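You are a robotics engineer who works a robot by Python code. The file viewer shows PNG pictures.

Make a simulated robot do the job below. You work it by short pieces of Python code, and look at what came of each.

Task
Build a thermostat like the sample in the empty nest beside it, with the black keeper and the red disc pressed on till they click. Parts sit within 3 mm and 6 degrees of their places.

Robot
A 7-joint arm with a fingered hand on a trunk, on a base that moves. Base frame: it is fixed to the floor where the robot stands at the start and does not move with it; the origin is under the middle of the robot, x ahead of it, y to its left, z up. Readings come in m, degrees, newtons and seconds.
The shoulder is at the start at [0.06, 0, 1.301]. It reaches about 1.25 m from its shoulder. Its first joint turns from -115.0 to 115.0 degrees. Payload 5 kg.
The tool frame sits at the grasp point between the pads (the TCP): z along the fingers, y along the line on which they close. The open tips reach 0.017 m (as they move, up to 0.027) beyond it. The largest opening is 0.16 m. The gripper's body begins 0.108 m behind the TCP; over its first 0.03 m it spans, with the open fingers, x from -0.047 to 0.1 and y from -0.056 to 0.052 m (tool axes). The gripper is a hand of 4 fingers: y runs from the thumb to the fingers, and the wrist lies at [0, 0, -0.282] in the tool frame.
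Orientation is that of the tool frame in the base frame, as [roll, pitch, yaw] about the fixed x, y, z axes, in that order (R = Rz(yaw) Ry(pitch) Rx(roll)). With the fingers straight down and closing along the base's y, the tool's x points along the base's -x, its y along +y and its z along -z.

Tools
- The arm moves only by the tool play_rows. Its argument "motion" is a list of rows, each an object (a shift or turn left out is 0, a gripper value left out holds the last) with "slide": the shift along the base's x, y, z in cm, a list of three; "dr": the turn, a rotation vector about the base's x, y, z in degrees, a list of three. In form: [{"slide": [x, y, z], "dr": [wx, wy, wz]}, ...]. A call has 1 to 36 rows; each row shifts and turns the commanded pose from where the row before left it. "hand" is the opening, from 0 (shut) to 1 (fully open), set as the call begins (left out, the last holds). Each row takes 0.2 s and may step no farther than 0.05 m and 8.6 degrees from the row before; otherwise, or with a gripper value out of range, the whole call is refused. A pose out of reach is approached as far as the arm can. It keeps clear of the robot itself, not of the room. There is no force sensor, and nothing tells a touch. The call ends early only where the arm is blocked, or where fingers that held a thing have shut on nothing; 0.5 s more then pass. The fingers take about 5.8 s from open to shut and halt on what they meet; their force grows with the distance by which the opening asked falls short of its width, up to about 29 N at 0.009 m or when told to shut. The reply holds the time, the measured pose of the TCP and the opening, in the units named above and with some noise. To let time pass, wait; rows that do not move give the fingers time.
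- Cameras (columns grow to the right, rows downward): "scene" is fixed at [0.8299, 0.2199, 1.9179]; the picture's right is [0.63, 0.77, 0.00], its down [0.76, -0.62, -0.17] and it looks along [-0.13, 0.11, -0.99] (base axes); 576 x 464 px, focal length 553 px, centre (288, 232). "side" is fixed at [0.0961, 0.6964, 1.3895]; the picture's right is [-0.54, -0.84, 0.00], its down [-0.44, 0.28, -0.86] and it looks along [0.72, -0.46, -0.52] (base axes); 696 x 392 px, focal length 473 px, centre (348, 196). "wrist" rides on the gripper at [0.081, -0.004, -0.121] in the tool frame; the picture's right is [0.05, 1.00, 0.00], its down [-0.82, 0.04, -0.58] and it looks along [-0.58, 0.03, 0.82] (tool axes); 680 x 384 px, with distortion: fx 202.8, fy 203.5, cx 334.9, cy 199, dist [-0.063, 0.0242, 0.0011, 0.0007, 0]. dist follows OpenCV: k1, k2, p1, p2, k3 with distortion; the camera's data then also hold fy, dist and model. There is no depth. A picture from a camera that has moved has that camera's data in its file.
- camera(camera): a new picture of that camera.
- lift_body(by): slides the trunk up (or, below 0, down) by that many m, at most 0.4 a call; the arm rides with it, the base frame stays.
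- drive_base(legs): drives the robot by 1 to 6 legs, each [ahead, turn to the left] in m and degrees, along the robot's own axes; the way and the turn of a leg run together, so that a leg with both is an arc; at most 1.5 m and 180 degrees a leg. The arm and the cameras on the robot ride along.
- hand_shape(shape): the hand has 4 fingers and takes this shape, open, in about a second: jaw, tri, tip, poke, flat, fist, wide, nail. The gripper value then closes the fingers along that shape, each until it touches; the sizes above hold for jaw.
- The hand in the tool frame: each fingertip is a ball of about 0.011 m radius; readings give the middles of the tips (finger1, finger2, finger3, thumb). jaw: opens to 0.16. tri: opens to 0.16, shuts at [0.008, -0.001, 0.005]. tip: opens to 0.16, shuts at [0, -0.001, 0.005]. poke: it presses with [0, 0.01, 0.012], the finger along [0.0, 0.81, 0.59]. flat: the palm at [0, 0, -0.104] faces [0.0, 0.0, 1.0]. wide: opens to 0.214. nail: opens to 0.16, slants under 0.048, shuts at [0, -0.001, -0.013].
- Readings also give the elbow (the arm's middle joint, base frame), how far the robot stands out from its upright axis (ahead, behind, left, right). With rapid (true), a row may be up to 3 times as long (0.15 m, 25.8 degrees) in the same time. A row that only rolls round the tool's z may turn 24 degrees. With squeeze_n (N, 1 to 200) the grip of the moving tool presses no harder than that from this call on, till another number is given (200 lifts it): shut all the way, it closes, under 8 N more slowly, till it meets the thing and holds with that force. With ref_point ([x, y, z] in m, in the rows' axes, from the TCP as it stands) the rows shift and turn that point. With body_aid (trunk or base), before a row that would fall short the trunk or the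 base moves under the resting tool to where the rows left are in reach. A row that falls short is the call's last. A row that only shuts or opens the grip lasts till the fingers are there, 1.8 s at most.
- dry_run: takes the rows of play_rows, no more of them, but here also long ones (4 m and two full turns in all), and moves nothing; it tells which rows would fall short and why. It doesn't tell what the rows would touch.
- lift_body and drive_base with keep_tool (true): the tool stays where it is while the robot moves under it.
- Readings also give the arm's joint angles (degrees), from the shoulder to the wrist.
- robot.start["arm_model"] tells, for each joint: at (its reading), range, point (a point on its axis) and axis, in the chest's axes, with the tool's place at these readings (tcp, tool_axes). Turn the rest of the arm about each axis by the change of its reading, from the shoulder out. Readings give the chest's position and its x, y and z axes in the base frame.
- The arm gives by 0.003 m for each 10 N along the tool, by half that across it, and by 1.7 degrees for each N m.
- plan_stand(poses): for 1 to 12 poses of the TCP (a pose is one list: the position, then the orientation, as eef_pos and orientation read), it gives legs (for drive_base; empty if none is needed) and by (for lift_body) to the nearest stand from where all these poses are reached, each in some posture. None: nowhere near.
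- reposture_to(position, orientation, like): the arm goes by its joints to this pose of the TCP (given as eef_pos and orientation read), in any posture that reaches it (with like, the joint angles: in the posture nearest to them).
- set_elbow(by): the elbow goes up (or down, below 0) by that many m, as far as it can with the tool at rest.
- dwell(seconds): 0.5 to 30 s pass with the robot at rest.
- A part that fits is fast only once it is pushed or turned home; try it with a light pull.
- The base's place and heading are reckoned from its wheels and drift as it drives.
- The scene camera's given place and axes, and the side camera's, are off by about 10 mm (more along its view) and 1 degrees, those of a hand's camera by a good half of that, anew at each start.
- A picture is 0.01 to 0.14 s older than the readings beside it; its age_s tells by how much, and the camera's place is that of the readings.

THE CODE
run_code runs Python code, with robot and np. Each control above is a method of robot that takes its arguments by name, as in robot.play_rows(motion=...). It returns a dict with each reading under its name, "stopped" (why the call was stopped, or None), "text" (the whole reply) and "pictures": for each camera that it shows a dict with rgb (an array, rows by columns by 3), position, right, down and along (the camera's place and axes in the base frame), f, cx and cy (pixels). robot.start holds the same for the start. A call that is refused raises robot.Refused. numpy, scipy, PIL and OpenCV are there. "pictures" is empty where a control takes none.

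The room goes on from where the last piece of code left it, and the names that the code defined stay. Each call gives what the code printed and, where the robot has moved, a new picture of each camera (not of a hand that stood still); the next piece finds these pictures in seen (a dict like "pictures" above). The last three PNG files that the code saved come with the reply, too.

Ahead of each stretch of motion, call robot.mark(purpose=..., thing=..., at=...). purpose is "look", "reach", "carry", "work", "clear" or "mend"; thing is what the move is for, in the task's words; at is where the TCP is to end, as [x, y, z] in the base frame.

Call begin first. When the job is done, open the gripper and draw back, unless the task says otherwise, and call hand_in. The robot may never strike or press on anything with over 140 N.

Request:
begin()

```text
The code runs in /workdir/runs/start0.
time: 0.0
eef_pos: [0.6494, 0.0765, 1.1504]
orientation: [179.9, 0.1, -180.0]
opening: 0.1603
shape: jaw
fingertips: [[0.0297, 0.0907, 0.0068], [0.0, 0.0899, 0.0066], [-0.0296, 0.0906, 0.0071], [0.0006, -0.0921, 0.0044]]
joint angles: [4.1, 25.1, 14.1, 112.1, -8.5, 43.8, -75.1]
elbow: [0.3096, -0.0093, 1.737]
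trunk travel left (down, up): [-0.656, 0.334]
robot x, y, heading: [0.005, 0.0027, 0.1]
stands out: [0.713, 0.31, 0.35, 0.35]
chest position: [0.0006, 0.0002, 1.3004]
chest axes: [[1.0, 0.0, -0.0001], [0.0, 1.0, -0.0001], [0.0001, 0.0001, 1.0]]
at 0 s; pictures: scene, wrist, side
```

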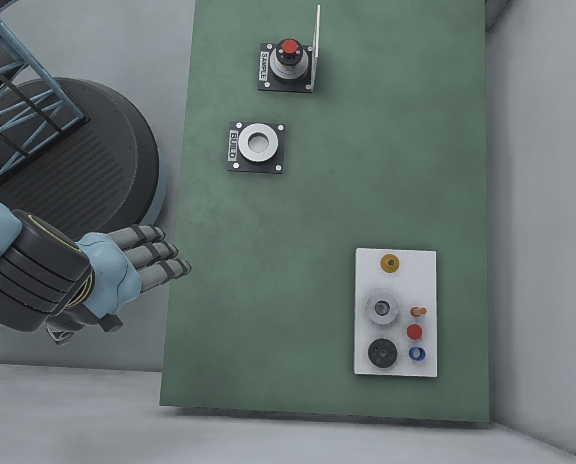

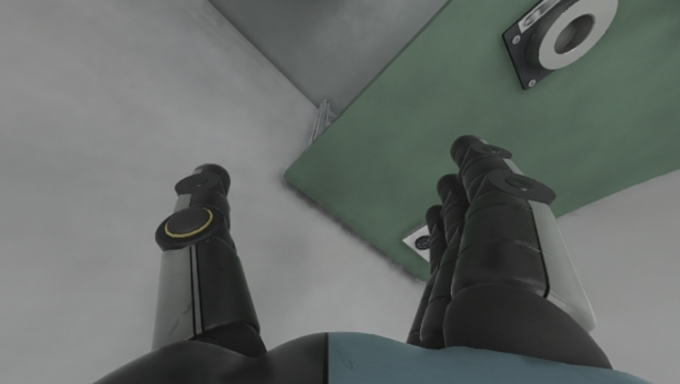

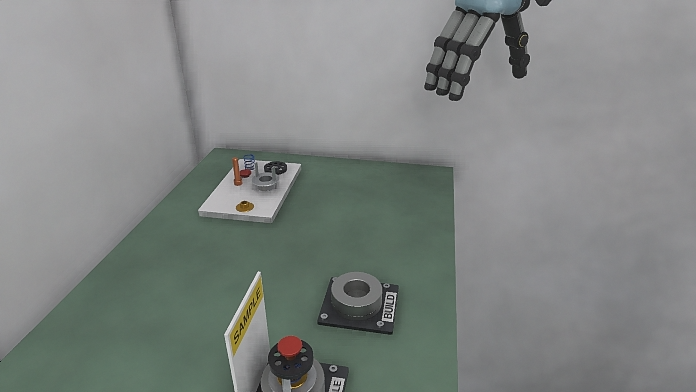

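```python
from PIL import Image
import cv2
S=robot.start
print(S.keys())
print(S['arm_model'])
for k,p in S['pictures'].items():
    print(k,{a:b for a,b in p.items() if a!='rgb'})
def crop(p,box,s,name):
    im=Image.fromarray(p['rgb'] if isinstance(p,dict) else p).crop(box)
    im=im.resize((im.width*s,im.height*s),Image.BICUBIC); im.save(name)
P=S['pictures']
crop(P['scene'],(340,235,450,390),7,'a.png')
crop(P['side'],(185,140,315,235),8,'b.png')
crop(P['side'],(215,260,415,392),6,'c.png')
```

```text
dict_keys(['stopped', 'text', 'time', 'eef_pos', 'orientation', 'opening', 'shape', 'fingertips', 'joint angles', 'elbow', 'trunk travel left (down, up)', 'robot x, y, heading', 'stands out', 'chest position', 'chest axes', 'pictures', 'arm_model'])
{'at': [4.12, 25.08, 14.13, 112.1, -8.5, 43.8, -75.13], 'range': [[-112.0, 112.0], [-18.0, 155.0], [-147.0, 147.0], [2.0, 147.0], [-164.0, 164.0], [-115.0, 115.0], [-172.0, 172.0]], 'point': [[0.0599, -0.0001, -0.0999], [0.0599, -0.0001, 0.0001], [0.1232, -0.0047, 0.1357], [0.3095, -0.0076, 0.4345], [0.4396, 0.0205, 0.3577], [0.6492, 0.0764, 0.1316], [0.6492, 0.0765, 0.0616]], 'axis': [[0.0001, 0.0001, -1.0], [0.0719, 0.9974, 0.0001], [0.4227, -0.0306, 0.9058], [-0.1508, 0.9831, 0.1035], [0.669, 0.1786, -0.7215], [-0.2567, 0.9665, 0.0012], [0.0001, 0.0013, -1.0]], 'slides': [False, False, False, False, False, False, False], 'tcp': [0.6493, 0.0768, -0.1501], 'tool_axes': [[-1.0, 0.0, -0.0001], [0.0, 1.0, 0.0013], [0.0001, 0.0013, -1.0]]}
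scene {'position': array([0.8299, 0.2199, 1.9179]), 'right': array([0.6323, 0.7747, 0.    ]), 'down': array([ 0.7638, -0.6234, -0.1673]), 'along': array([-0.1296,  0.1058, -0.9859]), 'f': 553.4, 'cx': 288.0, 'cy': 232.0, 'age_s': 0.025}
wrist {'position': array([0.5684, 0.0738, 1.2705]), 'right': array([-0.0525,  0.9987,  0.0011]), 'down': array([0.8156, 0.0423, 0.5771]), 'along': array([ 0.5763,  0.0311, -0.8167]), 'f': 202.8, 'cx': 334.9, 'cy': 199.0, 'fy': 203.5, 'dist': array([-0.063 ,  0.0242,  0.0011,  0.0007,  0.    ]), 'model': 'radial', 'age_s': 0.049}
side {'position': array([0.0961, 0.6964, 1.3895]), 'right': array([-0.5404, -0.8414,  0.    ]), 'down': array([-0.4358,  0.2799, -0.8554]), 'along': array([ 0.7198, -0.4623, -0.5179]), 'f': 473.2, 'cx': 348.0, 'cy': 196.0, 'age_s': 0.032}
at 0 s; pictures: a.png, b.png, c.png
```

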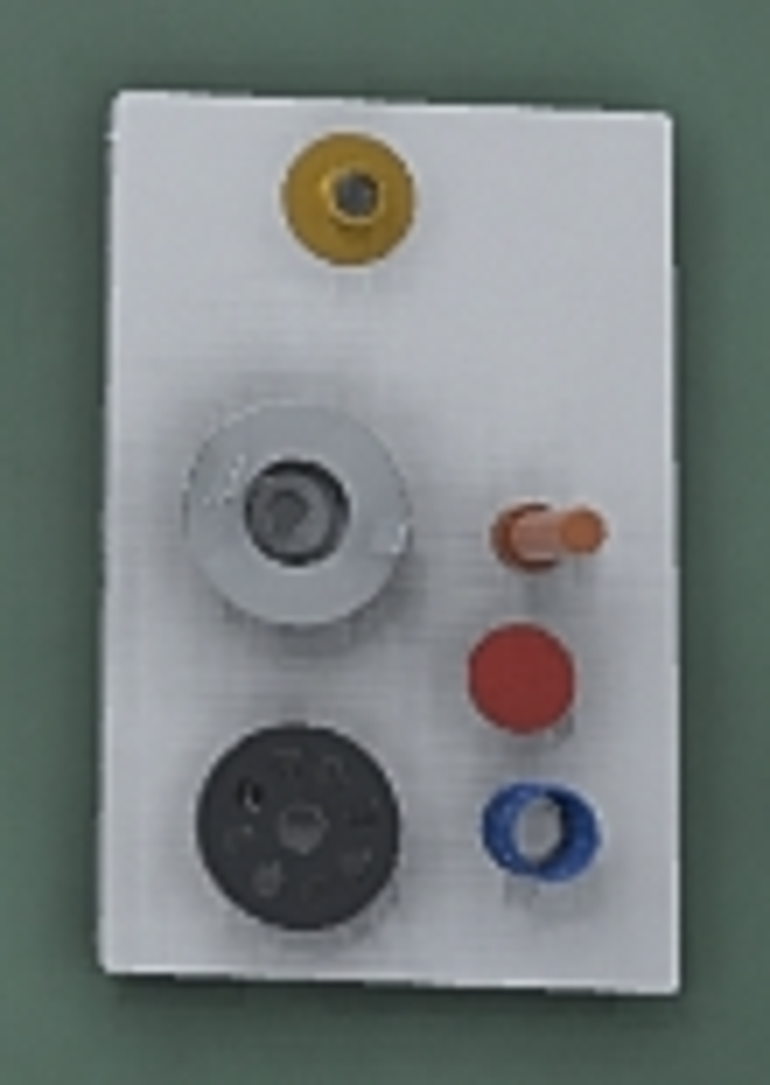

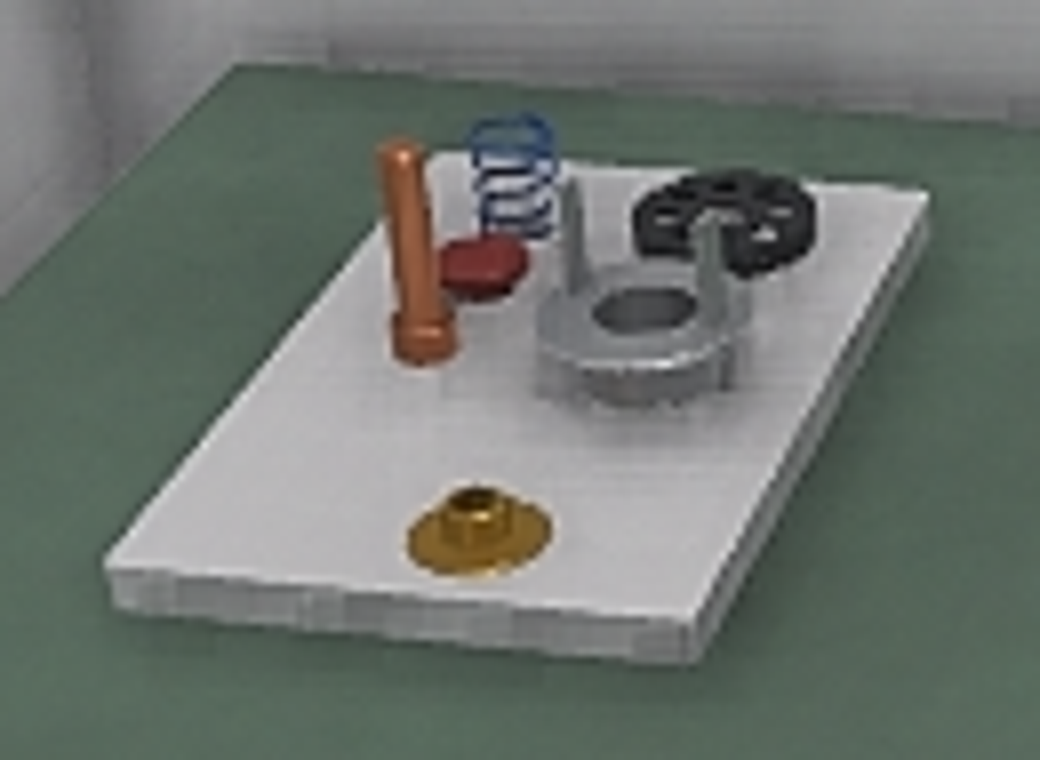

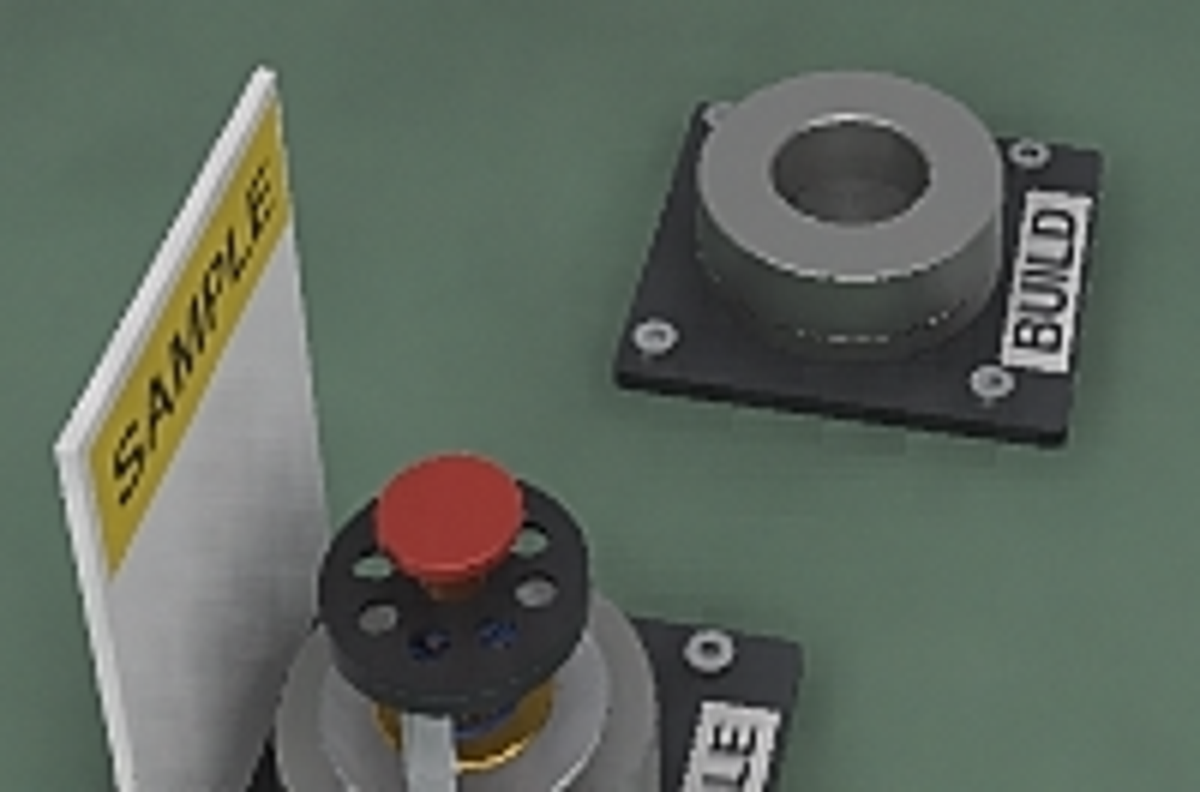

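```python
def avg(cam,n=8):
    ps=[robot.camera(camera=cam) for i in range(n)]
    p=dict(ps[-1]['pictures'][cam])
    p['f32']=np.mean([q['pictures'][cam]['rgb'].astype(np.float32) for q in ps],0)
    p['rgb']=np.clip(p['f32']+.5,0,255).astype(np.uint8)
    p['r']={k:v for k,v in ps[-1].items() if k!='pictures'}
    for key in ['position','right','down','along']:
        p[key]=np.mean([q['pictures'][cam][key] for q in ps],0)
    return p
sc0=avg('scene',12); sd0=avg('side',12); wr0=avg('wrist',12)
print(sc0['r'])
def crop(p,box,s,name,gam=1.0):
    a=p['rgb'] if isinstance(p,dict) else p
    if isinstance(p,dict) and 'f32' in p: a=p['f32']
    a=a[box[1]:box[3],box[0]:box[2]].astype(np.float32)
    a=cv2.resize(a,None,fx=s,fy=s,interpolation=cv2.INTER_CUBIC)
    a=255*(np.clip(a,0,255)/255)**gam
    Image.fromarray(a.astype(np.uint8)).save(name)
crop(sc0,(220,0,330,180),6,'a.png',.8)
crop(sd0,(220,145,300,220),13,'b.png',.8)
crop(sc0,(360,285,435,375),12,'c.png',.8)
```

```text
{'stopped': None, 'text': 'taken', 'taken': ''}
at 0 s; pictures: a.png, b.png, c.png
```

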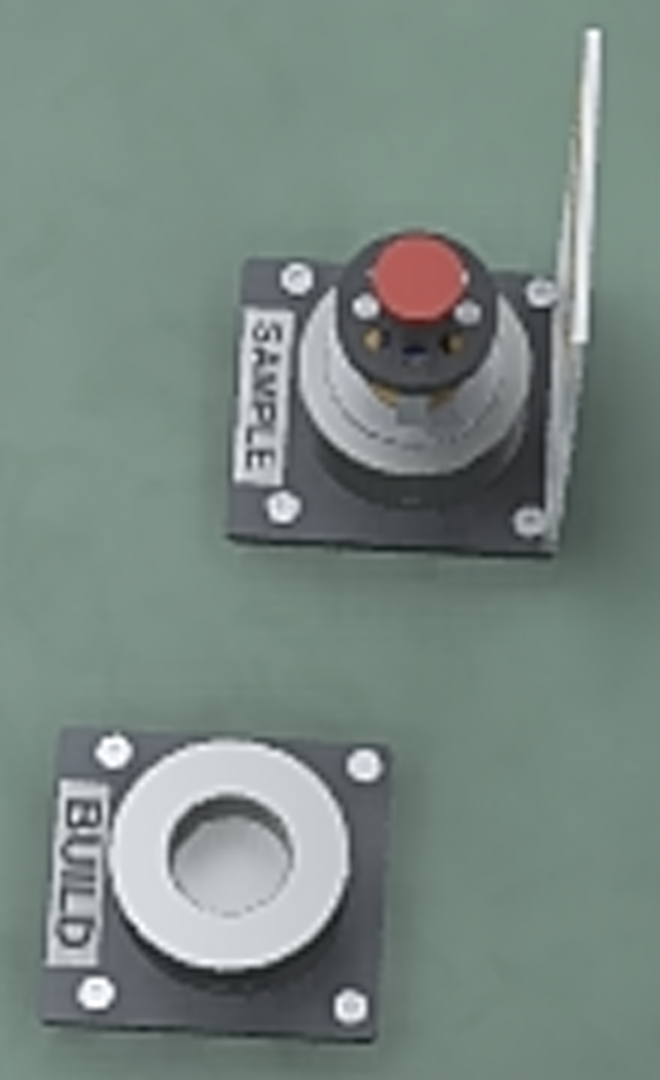

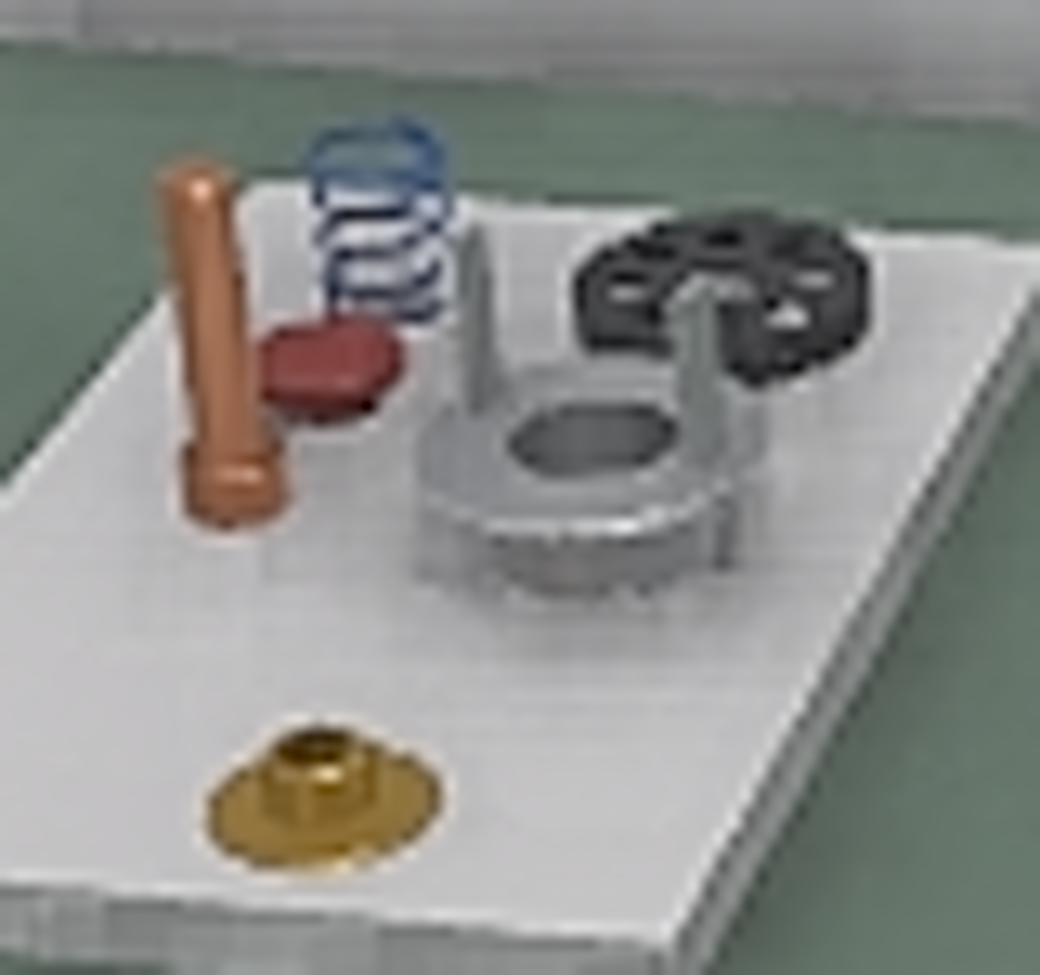

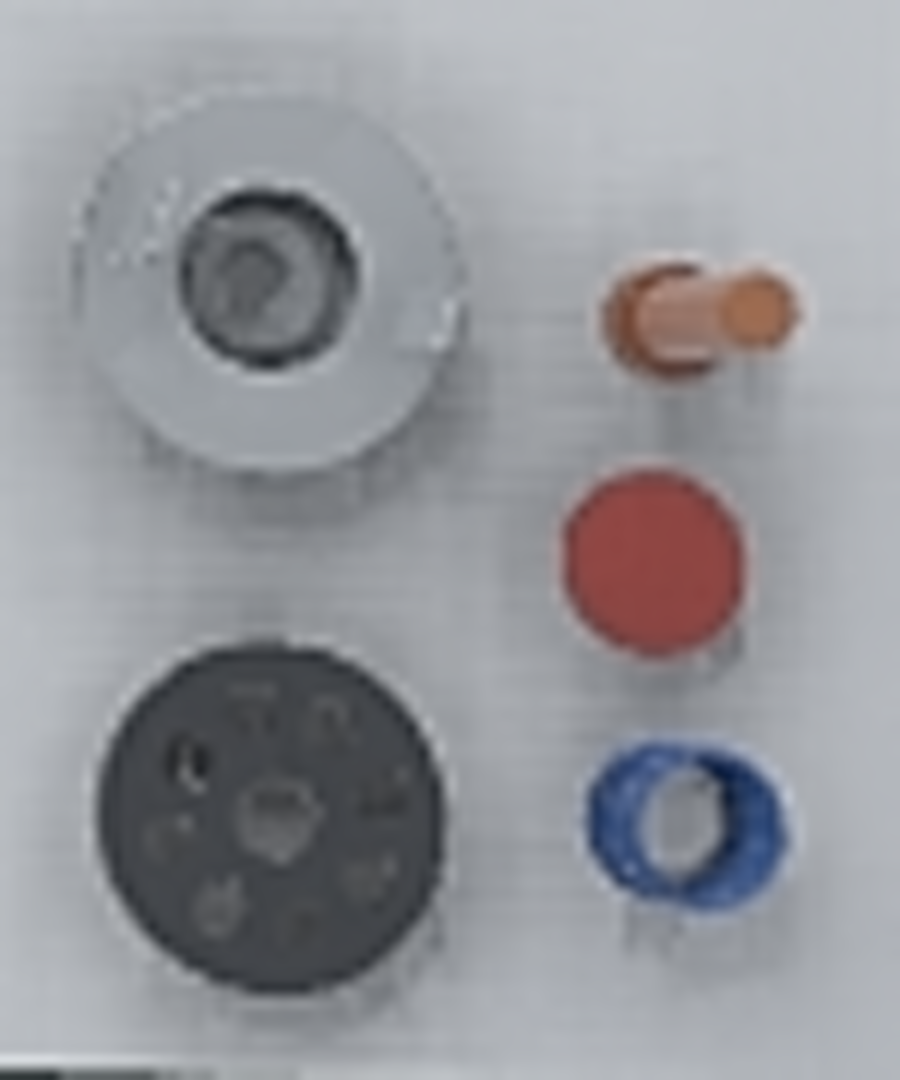

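```python
from scipy.spatial.transform import Rotation as Rot
from scipy.optimize import least_squares
np.set_printoptions(precision=4,suppress=True,linewidth=150)
def Rc(p):
    M=np.stack([p['right'],p['down'],p['along']],1); u,s,vt=np.linalg.svd(M); return u@vt
def ray(p,uv):
    if 'dist' in p:
        K=np.array([[p['f'],0,p['cx']],[0,p['fy'],p['cy']],[0,0,1]])
        x=cv2.undistortPointsIter(np.array([[uv]],float),K,np.array(p['dist']),None,None,(3,100,1e-9))[0,0]
    else: x=[(uv[0]-p['cx'])/p['f'],(uv[1]-p['cy'])/p['f']]
    d=Rc(p)@np.array([x[0],x[1],1]); return np.array(p['position']),d/np.linalg.norm(d)
def proj(p,X):
    X=np.atleast_2d(X); c=(X-p['position'])@Rc(p); x=c[:,0]/c[:,2]; y=c[:,1]/c[:,2]
    if 'dist' in p:
        k1,k2,p1,p2,k3=p['dist']; r2=x*x+y*y; g=1+k1*r2+k2*r2**2+k3*r2**3
        x,y=x*g+2*p1*x*y+p2*(r2+2*x*x), y*g+p1*(r2+2*y*y)+2*p2*x*y
    return np.stack([x*p['f']+p['cx'],y*p.get('fy',p['f'])+p['cy']],1)
def tri(*obs):
    A=np.zeros((3,3));b=np.zeros(3);rs=[ray(p,uv) for p,uv in obs]
    for o,d in rs:
        M=np.eye(3)-np.outer(d,d);A+=M;b+=M@o
    X=np.linalg.solve(A,b); return X,[round(np.linalg.norm(np.cross(X-o,d))*1000,1) for o,d in rs]
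def onz(p,uv,z):
    o,d=ray(p,uv); return o+d*(z-o[2])/d[2]
pairs={'nest':((220+230/6,855/6),(215+851/6,260+171/6)),
'samp_red':((220+417/6,277/6),(215+450/6,260+512/6)),
'brass_top':((340+354/7,235+194/7),(185+476/8,140+499/8)),
'pin_top':((340+582/7,235+530/7),(185+402/8,140+150/8)),
'hous':((340+297/7,235+513/7),(185+645/8,140+311/8)),
'red':((340+522/7,235+677/7),(185+480/8,140+258/8)),
'keeper':((340+300/7,235+828/7),(185+724/8,140+212/8)),
'trayTL':((340+116/7,235+93/7),(185+697/8,140+622/8)),
'trayTR':((340+671/7,235+115/7),(185+105/8,140+565/8)),
'trayBL':((340+104/7,235+971/7),(185+929/8,140+189/8)),
'tableBL':((160,405),(453,167)),'tableBR':((489,422),(214,148))}
for k,(a,b) in pairs.items(): print(k,*tri((sc0,a),(sd0,b)))
def T_of(r): return np.array(r['eef_pos']),Rot.from_euler('xyz',r['orientation'],degrees=True).as_matrix()
t,R=T_of(S); ft=np.array(S['fingertips'])@R.T+t
print(proj(sc0,ft),proj(sd0,ft),proj(wr0,ft))
crop(sc0,(100,205,210,305),9,'a.png',.8)
crop(sd0,(410,20,540,110),8,'b.png',.8)
crop(wr0,(480,0,640,110),7,'c.png',.8)
```

```text
nest [0.5306 0.3968 0.9104] [np.float64(4.2), np.float64(4.2)]
samp_red [0.4396 0.5479 0.9689] [np.float64(4.7), np.float64(4.7)]
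brass_top [0.8615 0.4415 0.9014] [np.float64(2.4), np.float64(2.4)]
pin_top [0.9582 0.4185 0.9492] [np.float64(0.7), np.float64(0.7)]
hous [0.9142 0.3734 0.9086] [np.float64(1.5), np.float64(1.5)]
red [0.9836 0.3923 0.8983] [np.float64(1.3), np.float64(1.3)]
keeper [0.9765 0.3229 0.896 ] [np.float64(1.2), np.float64(1.2)]
trayTL [0.801  0.4123 0.889 ] [np.float64(2.1), np.float64(2.1)]
trayTR [0.8992 0.5232 0.8903] [np.float64(2.0), np.float64(2.0)]
trayBL [0.973  0.2606 0.8875] [np.float64(1.0), np.float64(1.0)]
tableBL [ 0.794  -0.0489  0.8704] [np.float64(2.4), np.float64(2.4)]
tableBR [1.1929 0.3938 0.8735] [np.float64(0.7), np.float64(0.7)]
[[165.5182 233.2888]
 [177.7335 249.6981]
 [190.972  265.6094]
 [ 71.697  332.2691]] [[450.5636  91.0784]
 [438.2416  85.8039]
 [425.9091  81.392 ]
 [514.6101  67.4886]] [[466.5542 159.1479]
 [449.7437 195.0961]
 [437.2803 223.6288]
 [207.3793 185.2254]]
at 0 s; pictures: a.png, b.png, c.png
```

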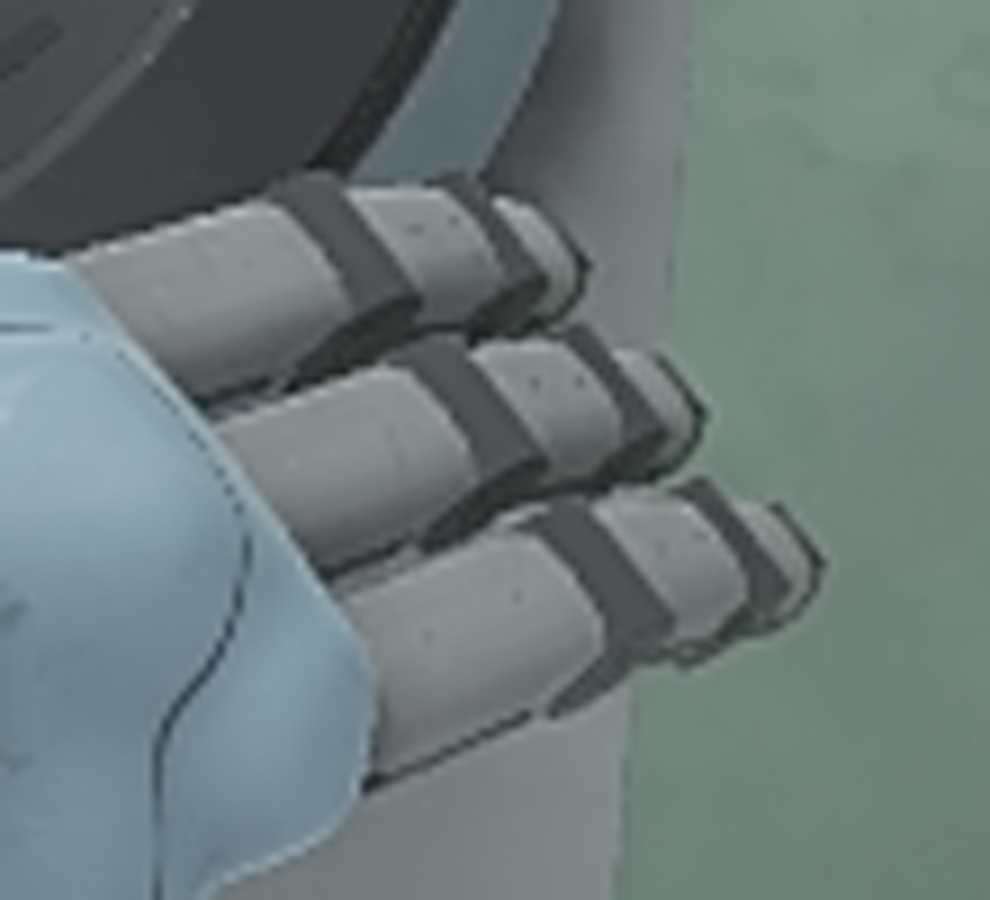

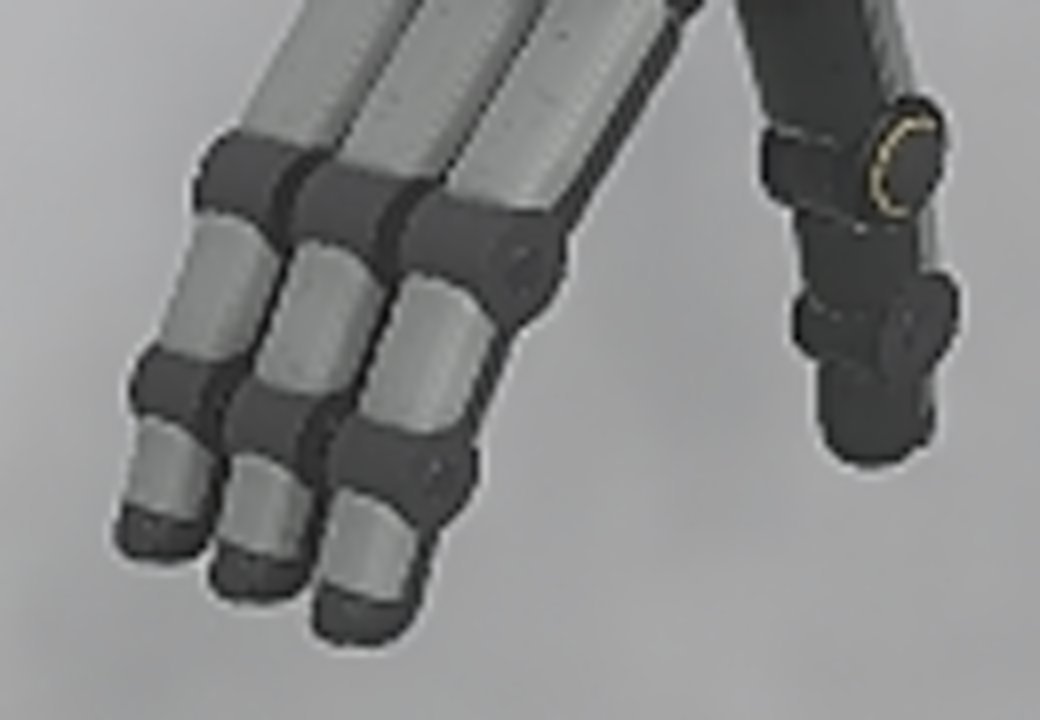

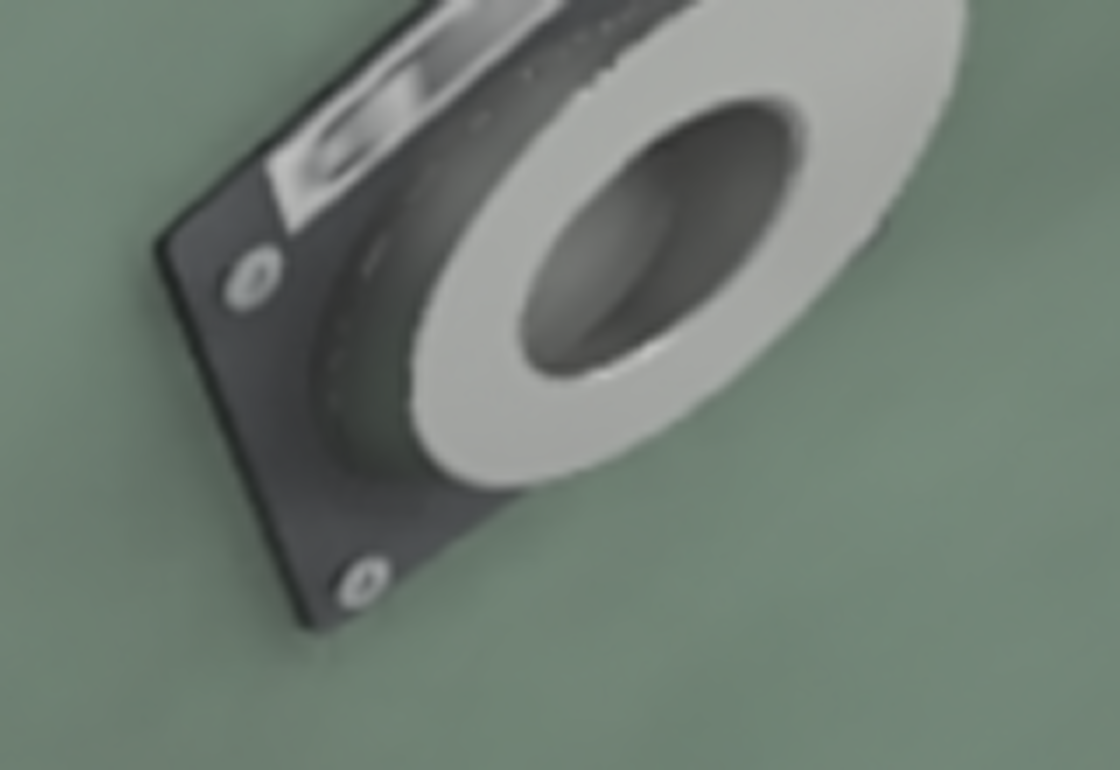

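```python
U=np.array([np.cos(np.radians(48)),np.sin(np.radians(48)),0]);V=np.array([-U[1],U[0],0])
for n,uv,z in [('wall',(0,364),0),('wall',(160,372),0),('corner',(492,424),0),('edge',(160,405),.872),('edge',(195,0),.872),('far',(486,0),.872),('spring',(415.5,353.5),.888)]:
    X=onz(sc0,uv,z);print(n,X,X@U,X@V)
def ori(psi): return [180,0,((psi+90+180)%360)-180]
def Rpsi(psi): return Rot.from_euler('xyz',ori(psi),degrees=True).as_matrix()
print(Rpsi(90),Rpsi(48))
poses=[[.914,.373,.905]+ori(120),[1.02,.37,.91]+ori(60),[1.02,.37,1.03]+ori(60),[.53,.397,.915]+ori(48),[.53,.397,1.03]+ori(48)]
print(robot.plan_stand(poses=poses))
for i in range(4):
    p=robot.camera(camera='wrist')['pictures']['wrist'];print(p['position'],p['right'],p['along'])
```

```text
wall [ 0.313  -0.6141  0.    ] -0.24695142337807477 -0.6434988716954982
wall [ 0.6758 -0.2112  0.    ] 0.29525404332194594 -0.6434955203072155
corner [1.5069 0.5416 0.    ] 1.4107493310833854 -0.7574332762034167
edge [ 0.7925 -0.0504  0.872 ] 0.492883709772109 -0.6226743246573445
edge [0.1948 0.4905 0.872 ] 0.49487975355487085 0.18344449243666225
far [0.5746 0.9558 0.872 ] 1.0947367075610066 0.2125666121830776
spring [1.015  0.3684 0.888 ] 0.9528960845436127 -0.5077909635085168
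[[-1. -0. -0.]
 [-0.  1.  0.]
 [ 0.  0. -1.]] [[-0.7431  0.6691  0.    ]
 [ 0.6691  0.7431  0.    ]
 [ 0.      0.     -1.    ]]
{'stopped': None, 'text': 'legs: [[0.3, 0.0]]\nby: 0.0', 'legs': [[0.3, 0.0]], 'by': 0.0, 'pictures': {}}
[0.5684 0.0738 1.2705] [-0.0525  0.9987  0.0011] [ 0.5763  0.0311 -0.8167]
[0.5684 0.0738 1.2705] [-0.0525  0.9987  0.0011] [ 0.5763  0.0311 -0.8167]
[0.5684 0.0738 1.2705] [-0.0525  0.9987  0.0011] [ 0.5763  0.0311 -0.8167]
[0.5684 0.0738 1.2705] [-0.0525  0.9987  0.0011] [ 0.5763  0.0311 -0.8167]
at 0 s; pictures: scene, wrist, side
```

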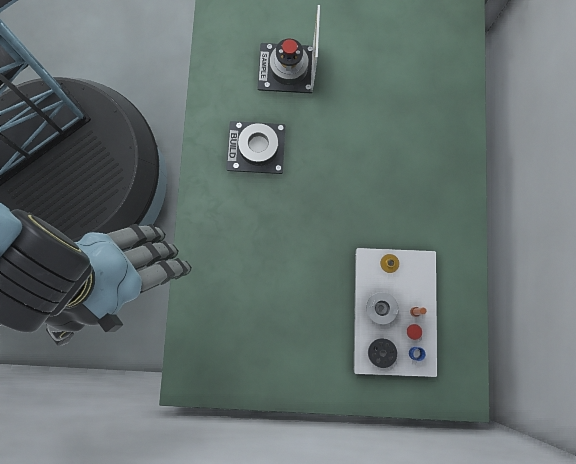

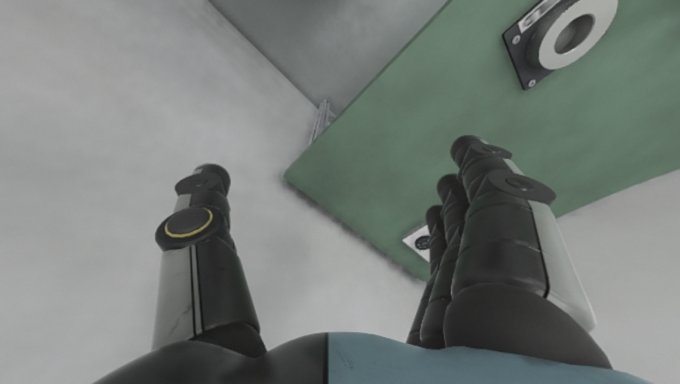

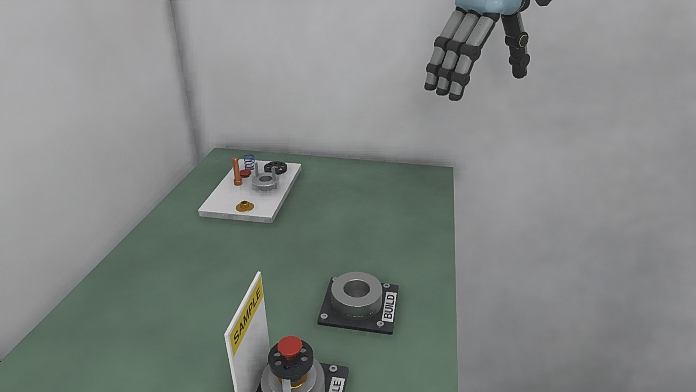

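```python
LOG=[]
def snap(r,name,cams=('wrist','scene','side'),n=6):
    d={'name':name,'r':{k:v for k,v in r.items() if k!='pictures'}}
    for c in cams: d[c]=avg(c,n)
    LOG.append(d); 
    print(len(LOG)-1,name,'stopped',r['stopped'],'t',r['time'],r['eef_pos'],r['orientation'],'open',r['opening'],r['fingertips'],r['joint angles'])
    return d
LOG.append({'name':'start','r':{k:v for k,v in S.items() if k!='pictures'},'wrist':wr0,'scene':sc0,'side':sd0})
robot.mark(purpose='reach',thing='thermostat housing',at=[0.76,0.32,1.15])
r=robot.drive_base(legs=[[0.16,20]])
print(r['text'])
r=robot.hand_shape(shape='tip')
print(r['text'])
d=snap(r,'after drive')
```

```text
time: 2.0
eef_pos: [0.7383, 0.3221, 1.1499]
orientation: [179.9, 0.0, -160.0]
opening: 0.1603
shape: jaw
fingertips: [[0.03, 0.0904, 0.0065], [-0.0012, 0.0894, 0.006], [-0.0305, 0.0899, 0.0062], [0.0006, -0.0921, 0.0044]]
joint angles: [4.1, 25.1, 14.1, 112.1, -8.5, 43.8, -75.1]
elbow: [0.4461, 0.1287, 1.7341]
trunk travel left (down, up): [-0.656, 0.334]
robot x, y, heading: [0.1575, 0.024, 20.3]
stands out: [0.712, 0.31, 0.35, 0.35]
chest position: [0.156, 0.028, 1.3011]
chest axes: [[0.9394, 0.3429, 0.0002], [-0.3429, 0.9394, 0.0], [-0.0002, -0.0001, 1.0]]
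time: 2.9
eef_pos: [0.7383, 0.3224, 1.1497]
orientation: [179.9, 0.1, -159.9]
opening: 0.1603
shape: tip
fingertips: [[0.0301, 0.1217, -0.0117], [-0.0012, 0.0894, 0.006], [-0.0295, 0.1223, -0.0117], [-0.0003, -0.0924, 0.004]]
joint angles: [4.1, 25.1, 14.1, 112.1, -8.5, 43.8, -75.1]
elbow: [0.4461, 0.1287, 1.7341]
trunk travel left (down, up): [-0.656, 0.334]
robot x, y, heading: [0.1572, 0.0239, 20.3]
stands out: [0.713, 0.31, 0.35, 0.35]
chest position: [0.156, 0.0282, 1.3011]
chest axes: [[0.9393, 0.343, -0.0001], [-0.343, 0.9393, -0.0001], [0.0001, 0.0001, 1.0]]
1 after drive stopped None t 2.9 [0.7383, 0.3224, 1.1497] [179.9, 0.1, -159.9] open 0.1603 [[0.0301, 0.1217, -0.0117], [-0.0012, 0.0894, 0.006], [-0.0295, 0.1223, -0.0117], [-0.0003, -0.0924, 0.004]] [4.1, 25.1, 14.1, 112.1, -8.5, 43.8, -75.1]
at 3 s; pictures: scene, wrist, side
```

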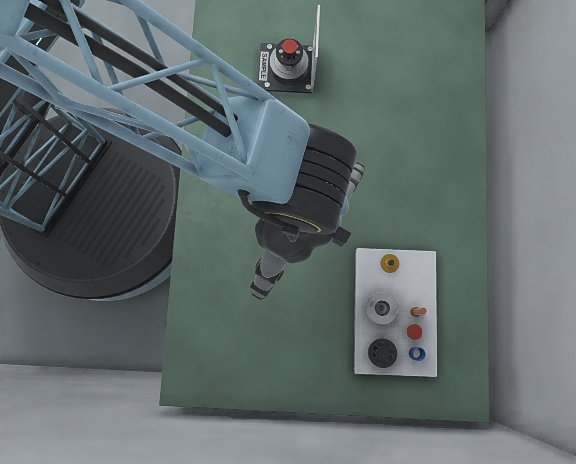

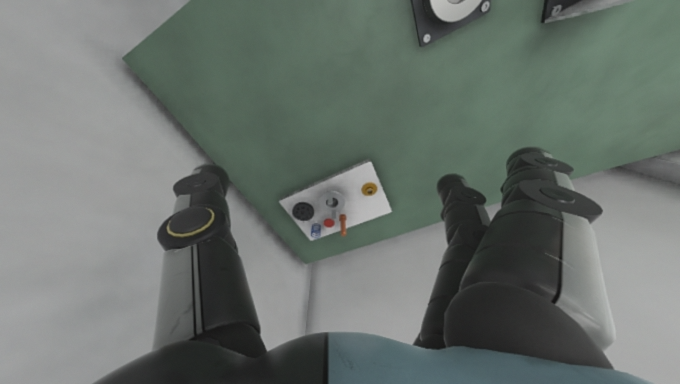

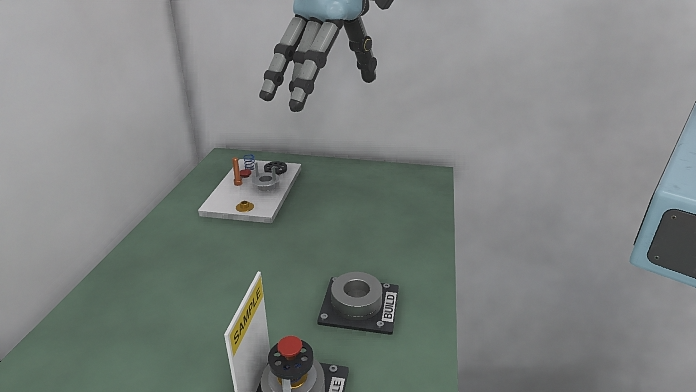

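```python
CMD={'p':np.array([0.7383,0.3222,1.1498]),'R':Rot.from_euler('xyz',[179.93,0.03,-159.95],degrees=True).as_matrix()}
def mkrows(pts,R1=None,step=0.035,astep=7.0,nmin=1,rotspan=(0,1)):
    # smooth path through via points, eased at the ends
    P=np.vstack([CMD['p']]+[np.array(p,float) for p in pts])
    if len(P)>2:
        Q=[P[0]]
        for i in range(1,len(P)-1):
            a=P[i-1]-P[i];b=P[i+1]-P[i];c=min(0.04,np.linalg.norm(a)*.45,np.linalg.norm(b)*.45)
            A=P[i]+a/np.linalg.norm(a)*c;B=P[i]+b/np.linalg.norm(b)*c
            for t in np.linspace(0,1,9): Q.append((1-t)**2*A+2*t*(1-t)*P[i]+t*t*B)
        Q.append(P[-1]);P=np.array(Q)
    s=np.r_[0,np.cumsum(np.linalg.norm(np.diff(P,axis=0),axis=1))]
    rv=np.zeros(3) if R1 is None else Rot.from_matrix(R1@CMD['R'].T).as_rotvec(degrees=True)
    n=max(nmin,int(np.ceil(1.3*max(s[-1]/step,np.linalg.norm(rv)/astep/(rotspan[1]-rotspan[0])))))
    t=np.linspace(0,1,n+1); e=0.4*t+0.6*(3*t*t-2*t**3)
    X=np.stack([np.interp(e*s[-1],s,P[:,k]) for k in range(3)],1)
    er=np.clip((e-rotspan[0])/(rotspan[1]-rotspan[0]),0,1)
    return [{'slide':[float(v) for v in (X[i+1]-X[i])*100],'dr':[float(v) for v in rv*(er[i+1]-er[i])]} for i in range(n)]
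def go(pts,R1=None,hold=0,step=0.035,astep=7.0,nmin=1,rotspan=(0,1),**kw):
    rows=mkrows(pts,R1,step,astep,nmin,rotspan)+[{'slide':[0,0,0]}]*hold
    r=robot.play_rows(motion=rows,**kw)
    CMD['p']=np.array(pts[-1],float)
    if R1 is not None: CMD['R']=R1
    print('rows',len(rows),'err mm',(np.array(r['eef_pos'])-CMD['p'])*1000,'stopped',r['stopped'])
    if r['stopped']: print(r['text'])
    return r
robot.mark(purpose='reach',thing='thermostat housing',at=[0.90,0.368,1.01])
r=go([[0.90,0.368,1.01]],Rpsi(112),hand=0.075/0.16,nmin=13)
d=snap(r,'toward housing')
crop(d['wrist'],(220,100,460,300),5,'a.png',.8)
```

```text
rows 13 err mm [ 0.4 -0.3  1.7] stopped None
2 toward housing stopped None t 6.1 [0.9004, 0.3677, 1.0117] [179.8, 0.1, -157.8] open 0.0752 [[0.0301, 0.1254, -0.015], [-0.0002, 0.0482, 0.0061], [-0.0297, 0.1255, -0.0145], [0.0005, -0.0512, 0.0038]] [3.0, 50.0, 12.0, 86.2, -12.9, 45.0, -78.1]
at 6 s; pictures: scene, wrist, side, a.png
```

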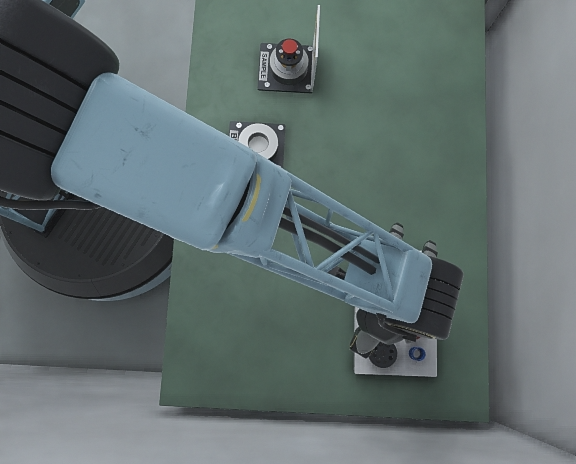

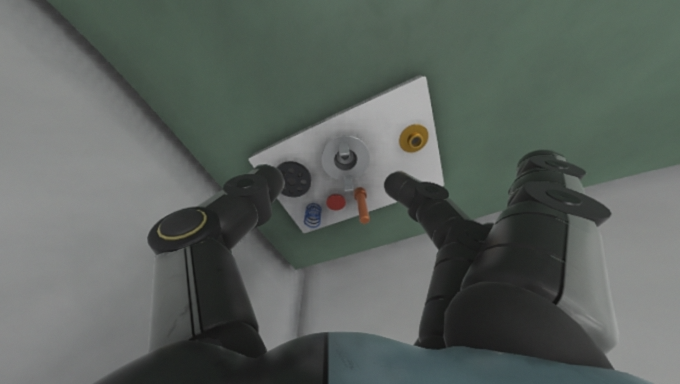

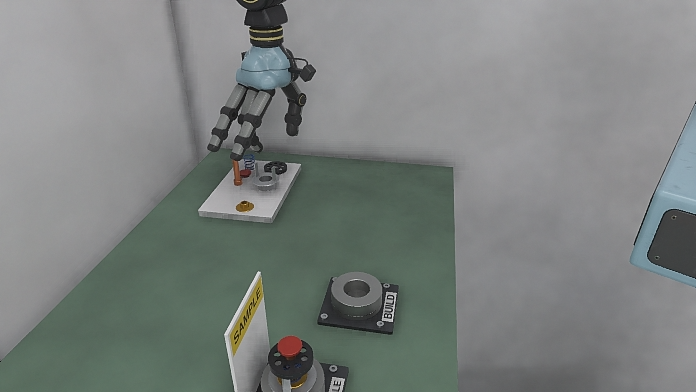

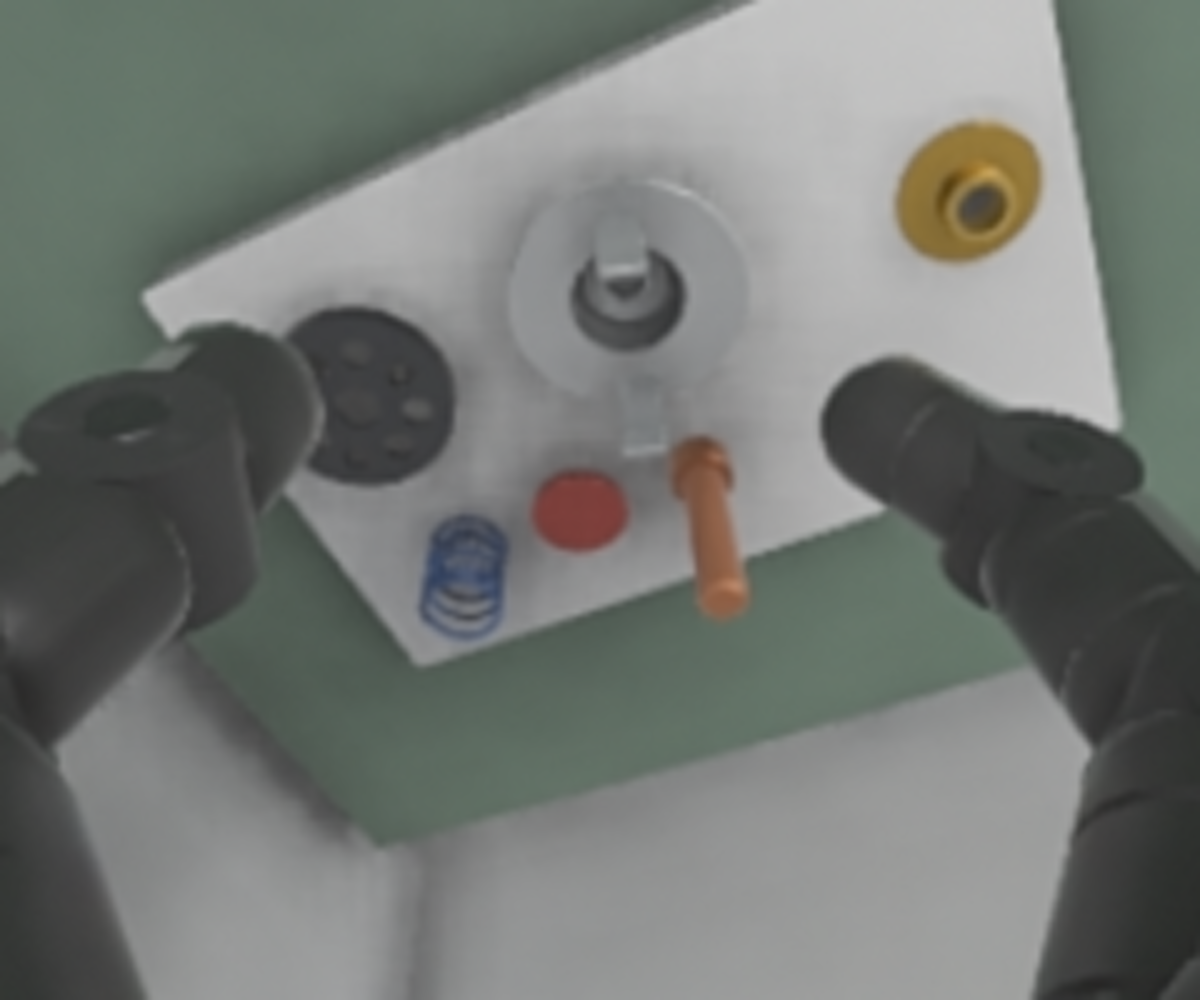

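```python
for d in LOG:
    t,R=T_of(d['r']);p=d['wrist']
    print(R.T@(p['position']-t),Rot.from_matrix(R.T@Rc(p)).as_rotvec(degrees=True))
def show(p,box,s,name,curves=(),pts=(),gam=.8):
    a=p['f32'][box[1]:box[3],box[0]:box[2]]
    a=cv2.resize(a,None,fx=s,fy=s,interpolation=cv2.INTER_CUBIC)
    a=np.ascontiguousarray((255*(np.clip(a,0,255)/255)**gam).astype(np.uint8))
    cols=[(0,255,0),(255,0,255),(0,255,255),(255,255,0),(255,128,0)]
    for i,c in enumerate(curves):
        q=np.round((np.array(c)-box[:2])*s*16-8).astype(np.int32)
        cv2.polylines(a,[q],False,cols[i%5],1,cv2.LINE_AA,4)
    for q in pts:
        q=np.round((np.array(q)-box[:2])*s*16-8).astype(int); cv2.circle(a,(int(q[0]),int(q[1])),24,(255,0,0),-1,cv2.LINE_AA,4)
    Image.fromarray(a).save(name); return a
def sph(p,c,r,n=60):
    v=c-p['position'];D=np.linalg.norm(v);v=v/D
    a=Rc(p)[:,0]-v*(v@Rc(p)[:,0]);a/=np.linalg.norm(a);b=np.cross(v,a)
    th=np.linspace(0,2*np.pi,n) if np.isscalar(n) else n
    return c-v*r*r/D+r*np.sqrt(1-(r/D)**2)*(np.outer(np.cos(th),a)+np.outer(np.sin(th),b))
d=LOG[2];t,R=T_of(d['r']);ft=np.array(d['r']['fingertips'])@R.T+t
show(d['wrist'],(200,130,460,250),5,'a.png',[proj(d['wrist'],sph(d['wrist'],c,.011)) for c in ft],gam=.55)
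show(d['side'],(195,80,325,180),9,'b.png',[proj(d['side'],sph(d['side'],c,.011)) for c in ft],gam=.6)
show(LOG[1]['wrist'],(270,0,560,280),4,'c.png')
```

```text
[ 0.0808 -0.0025 -0.1202] [-28.0159 -26.6331  84.0128]
[ 0.0814 -0.0043 -0.12  ] [-28.0235 -26.5678  84.1923]
[ 0.0797 -0.0025 -0.1199] [-27.9679 -26.7794  84.0318]
at 6 s; pictures: a.png, b.png, c.png
```

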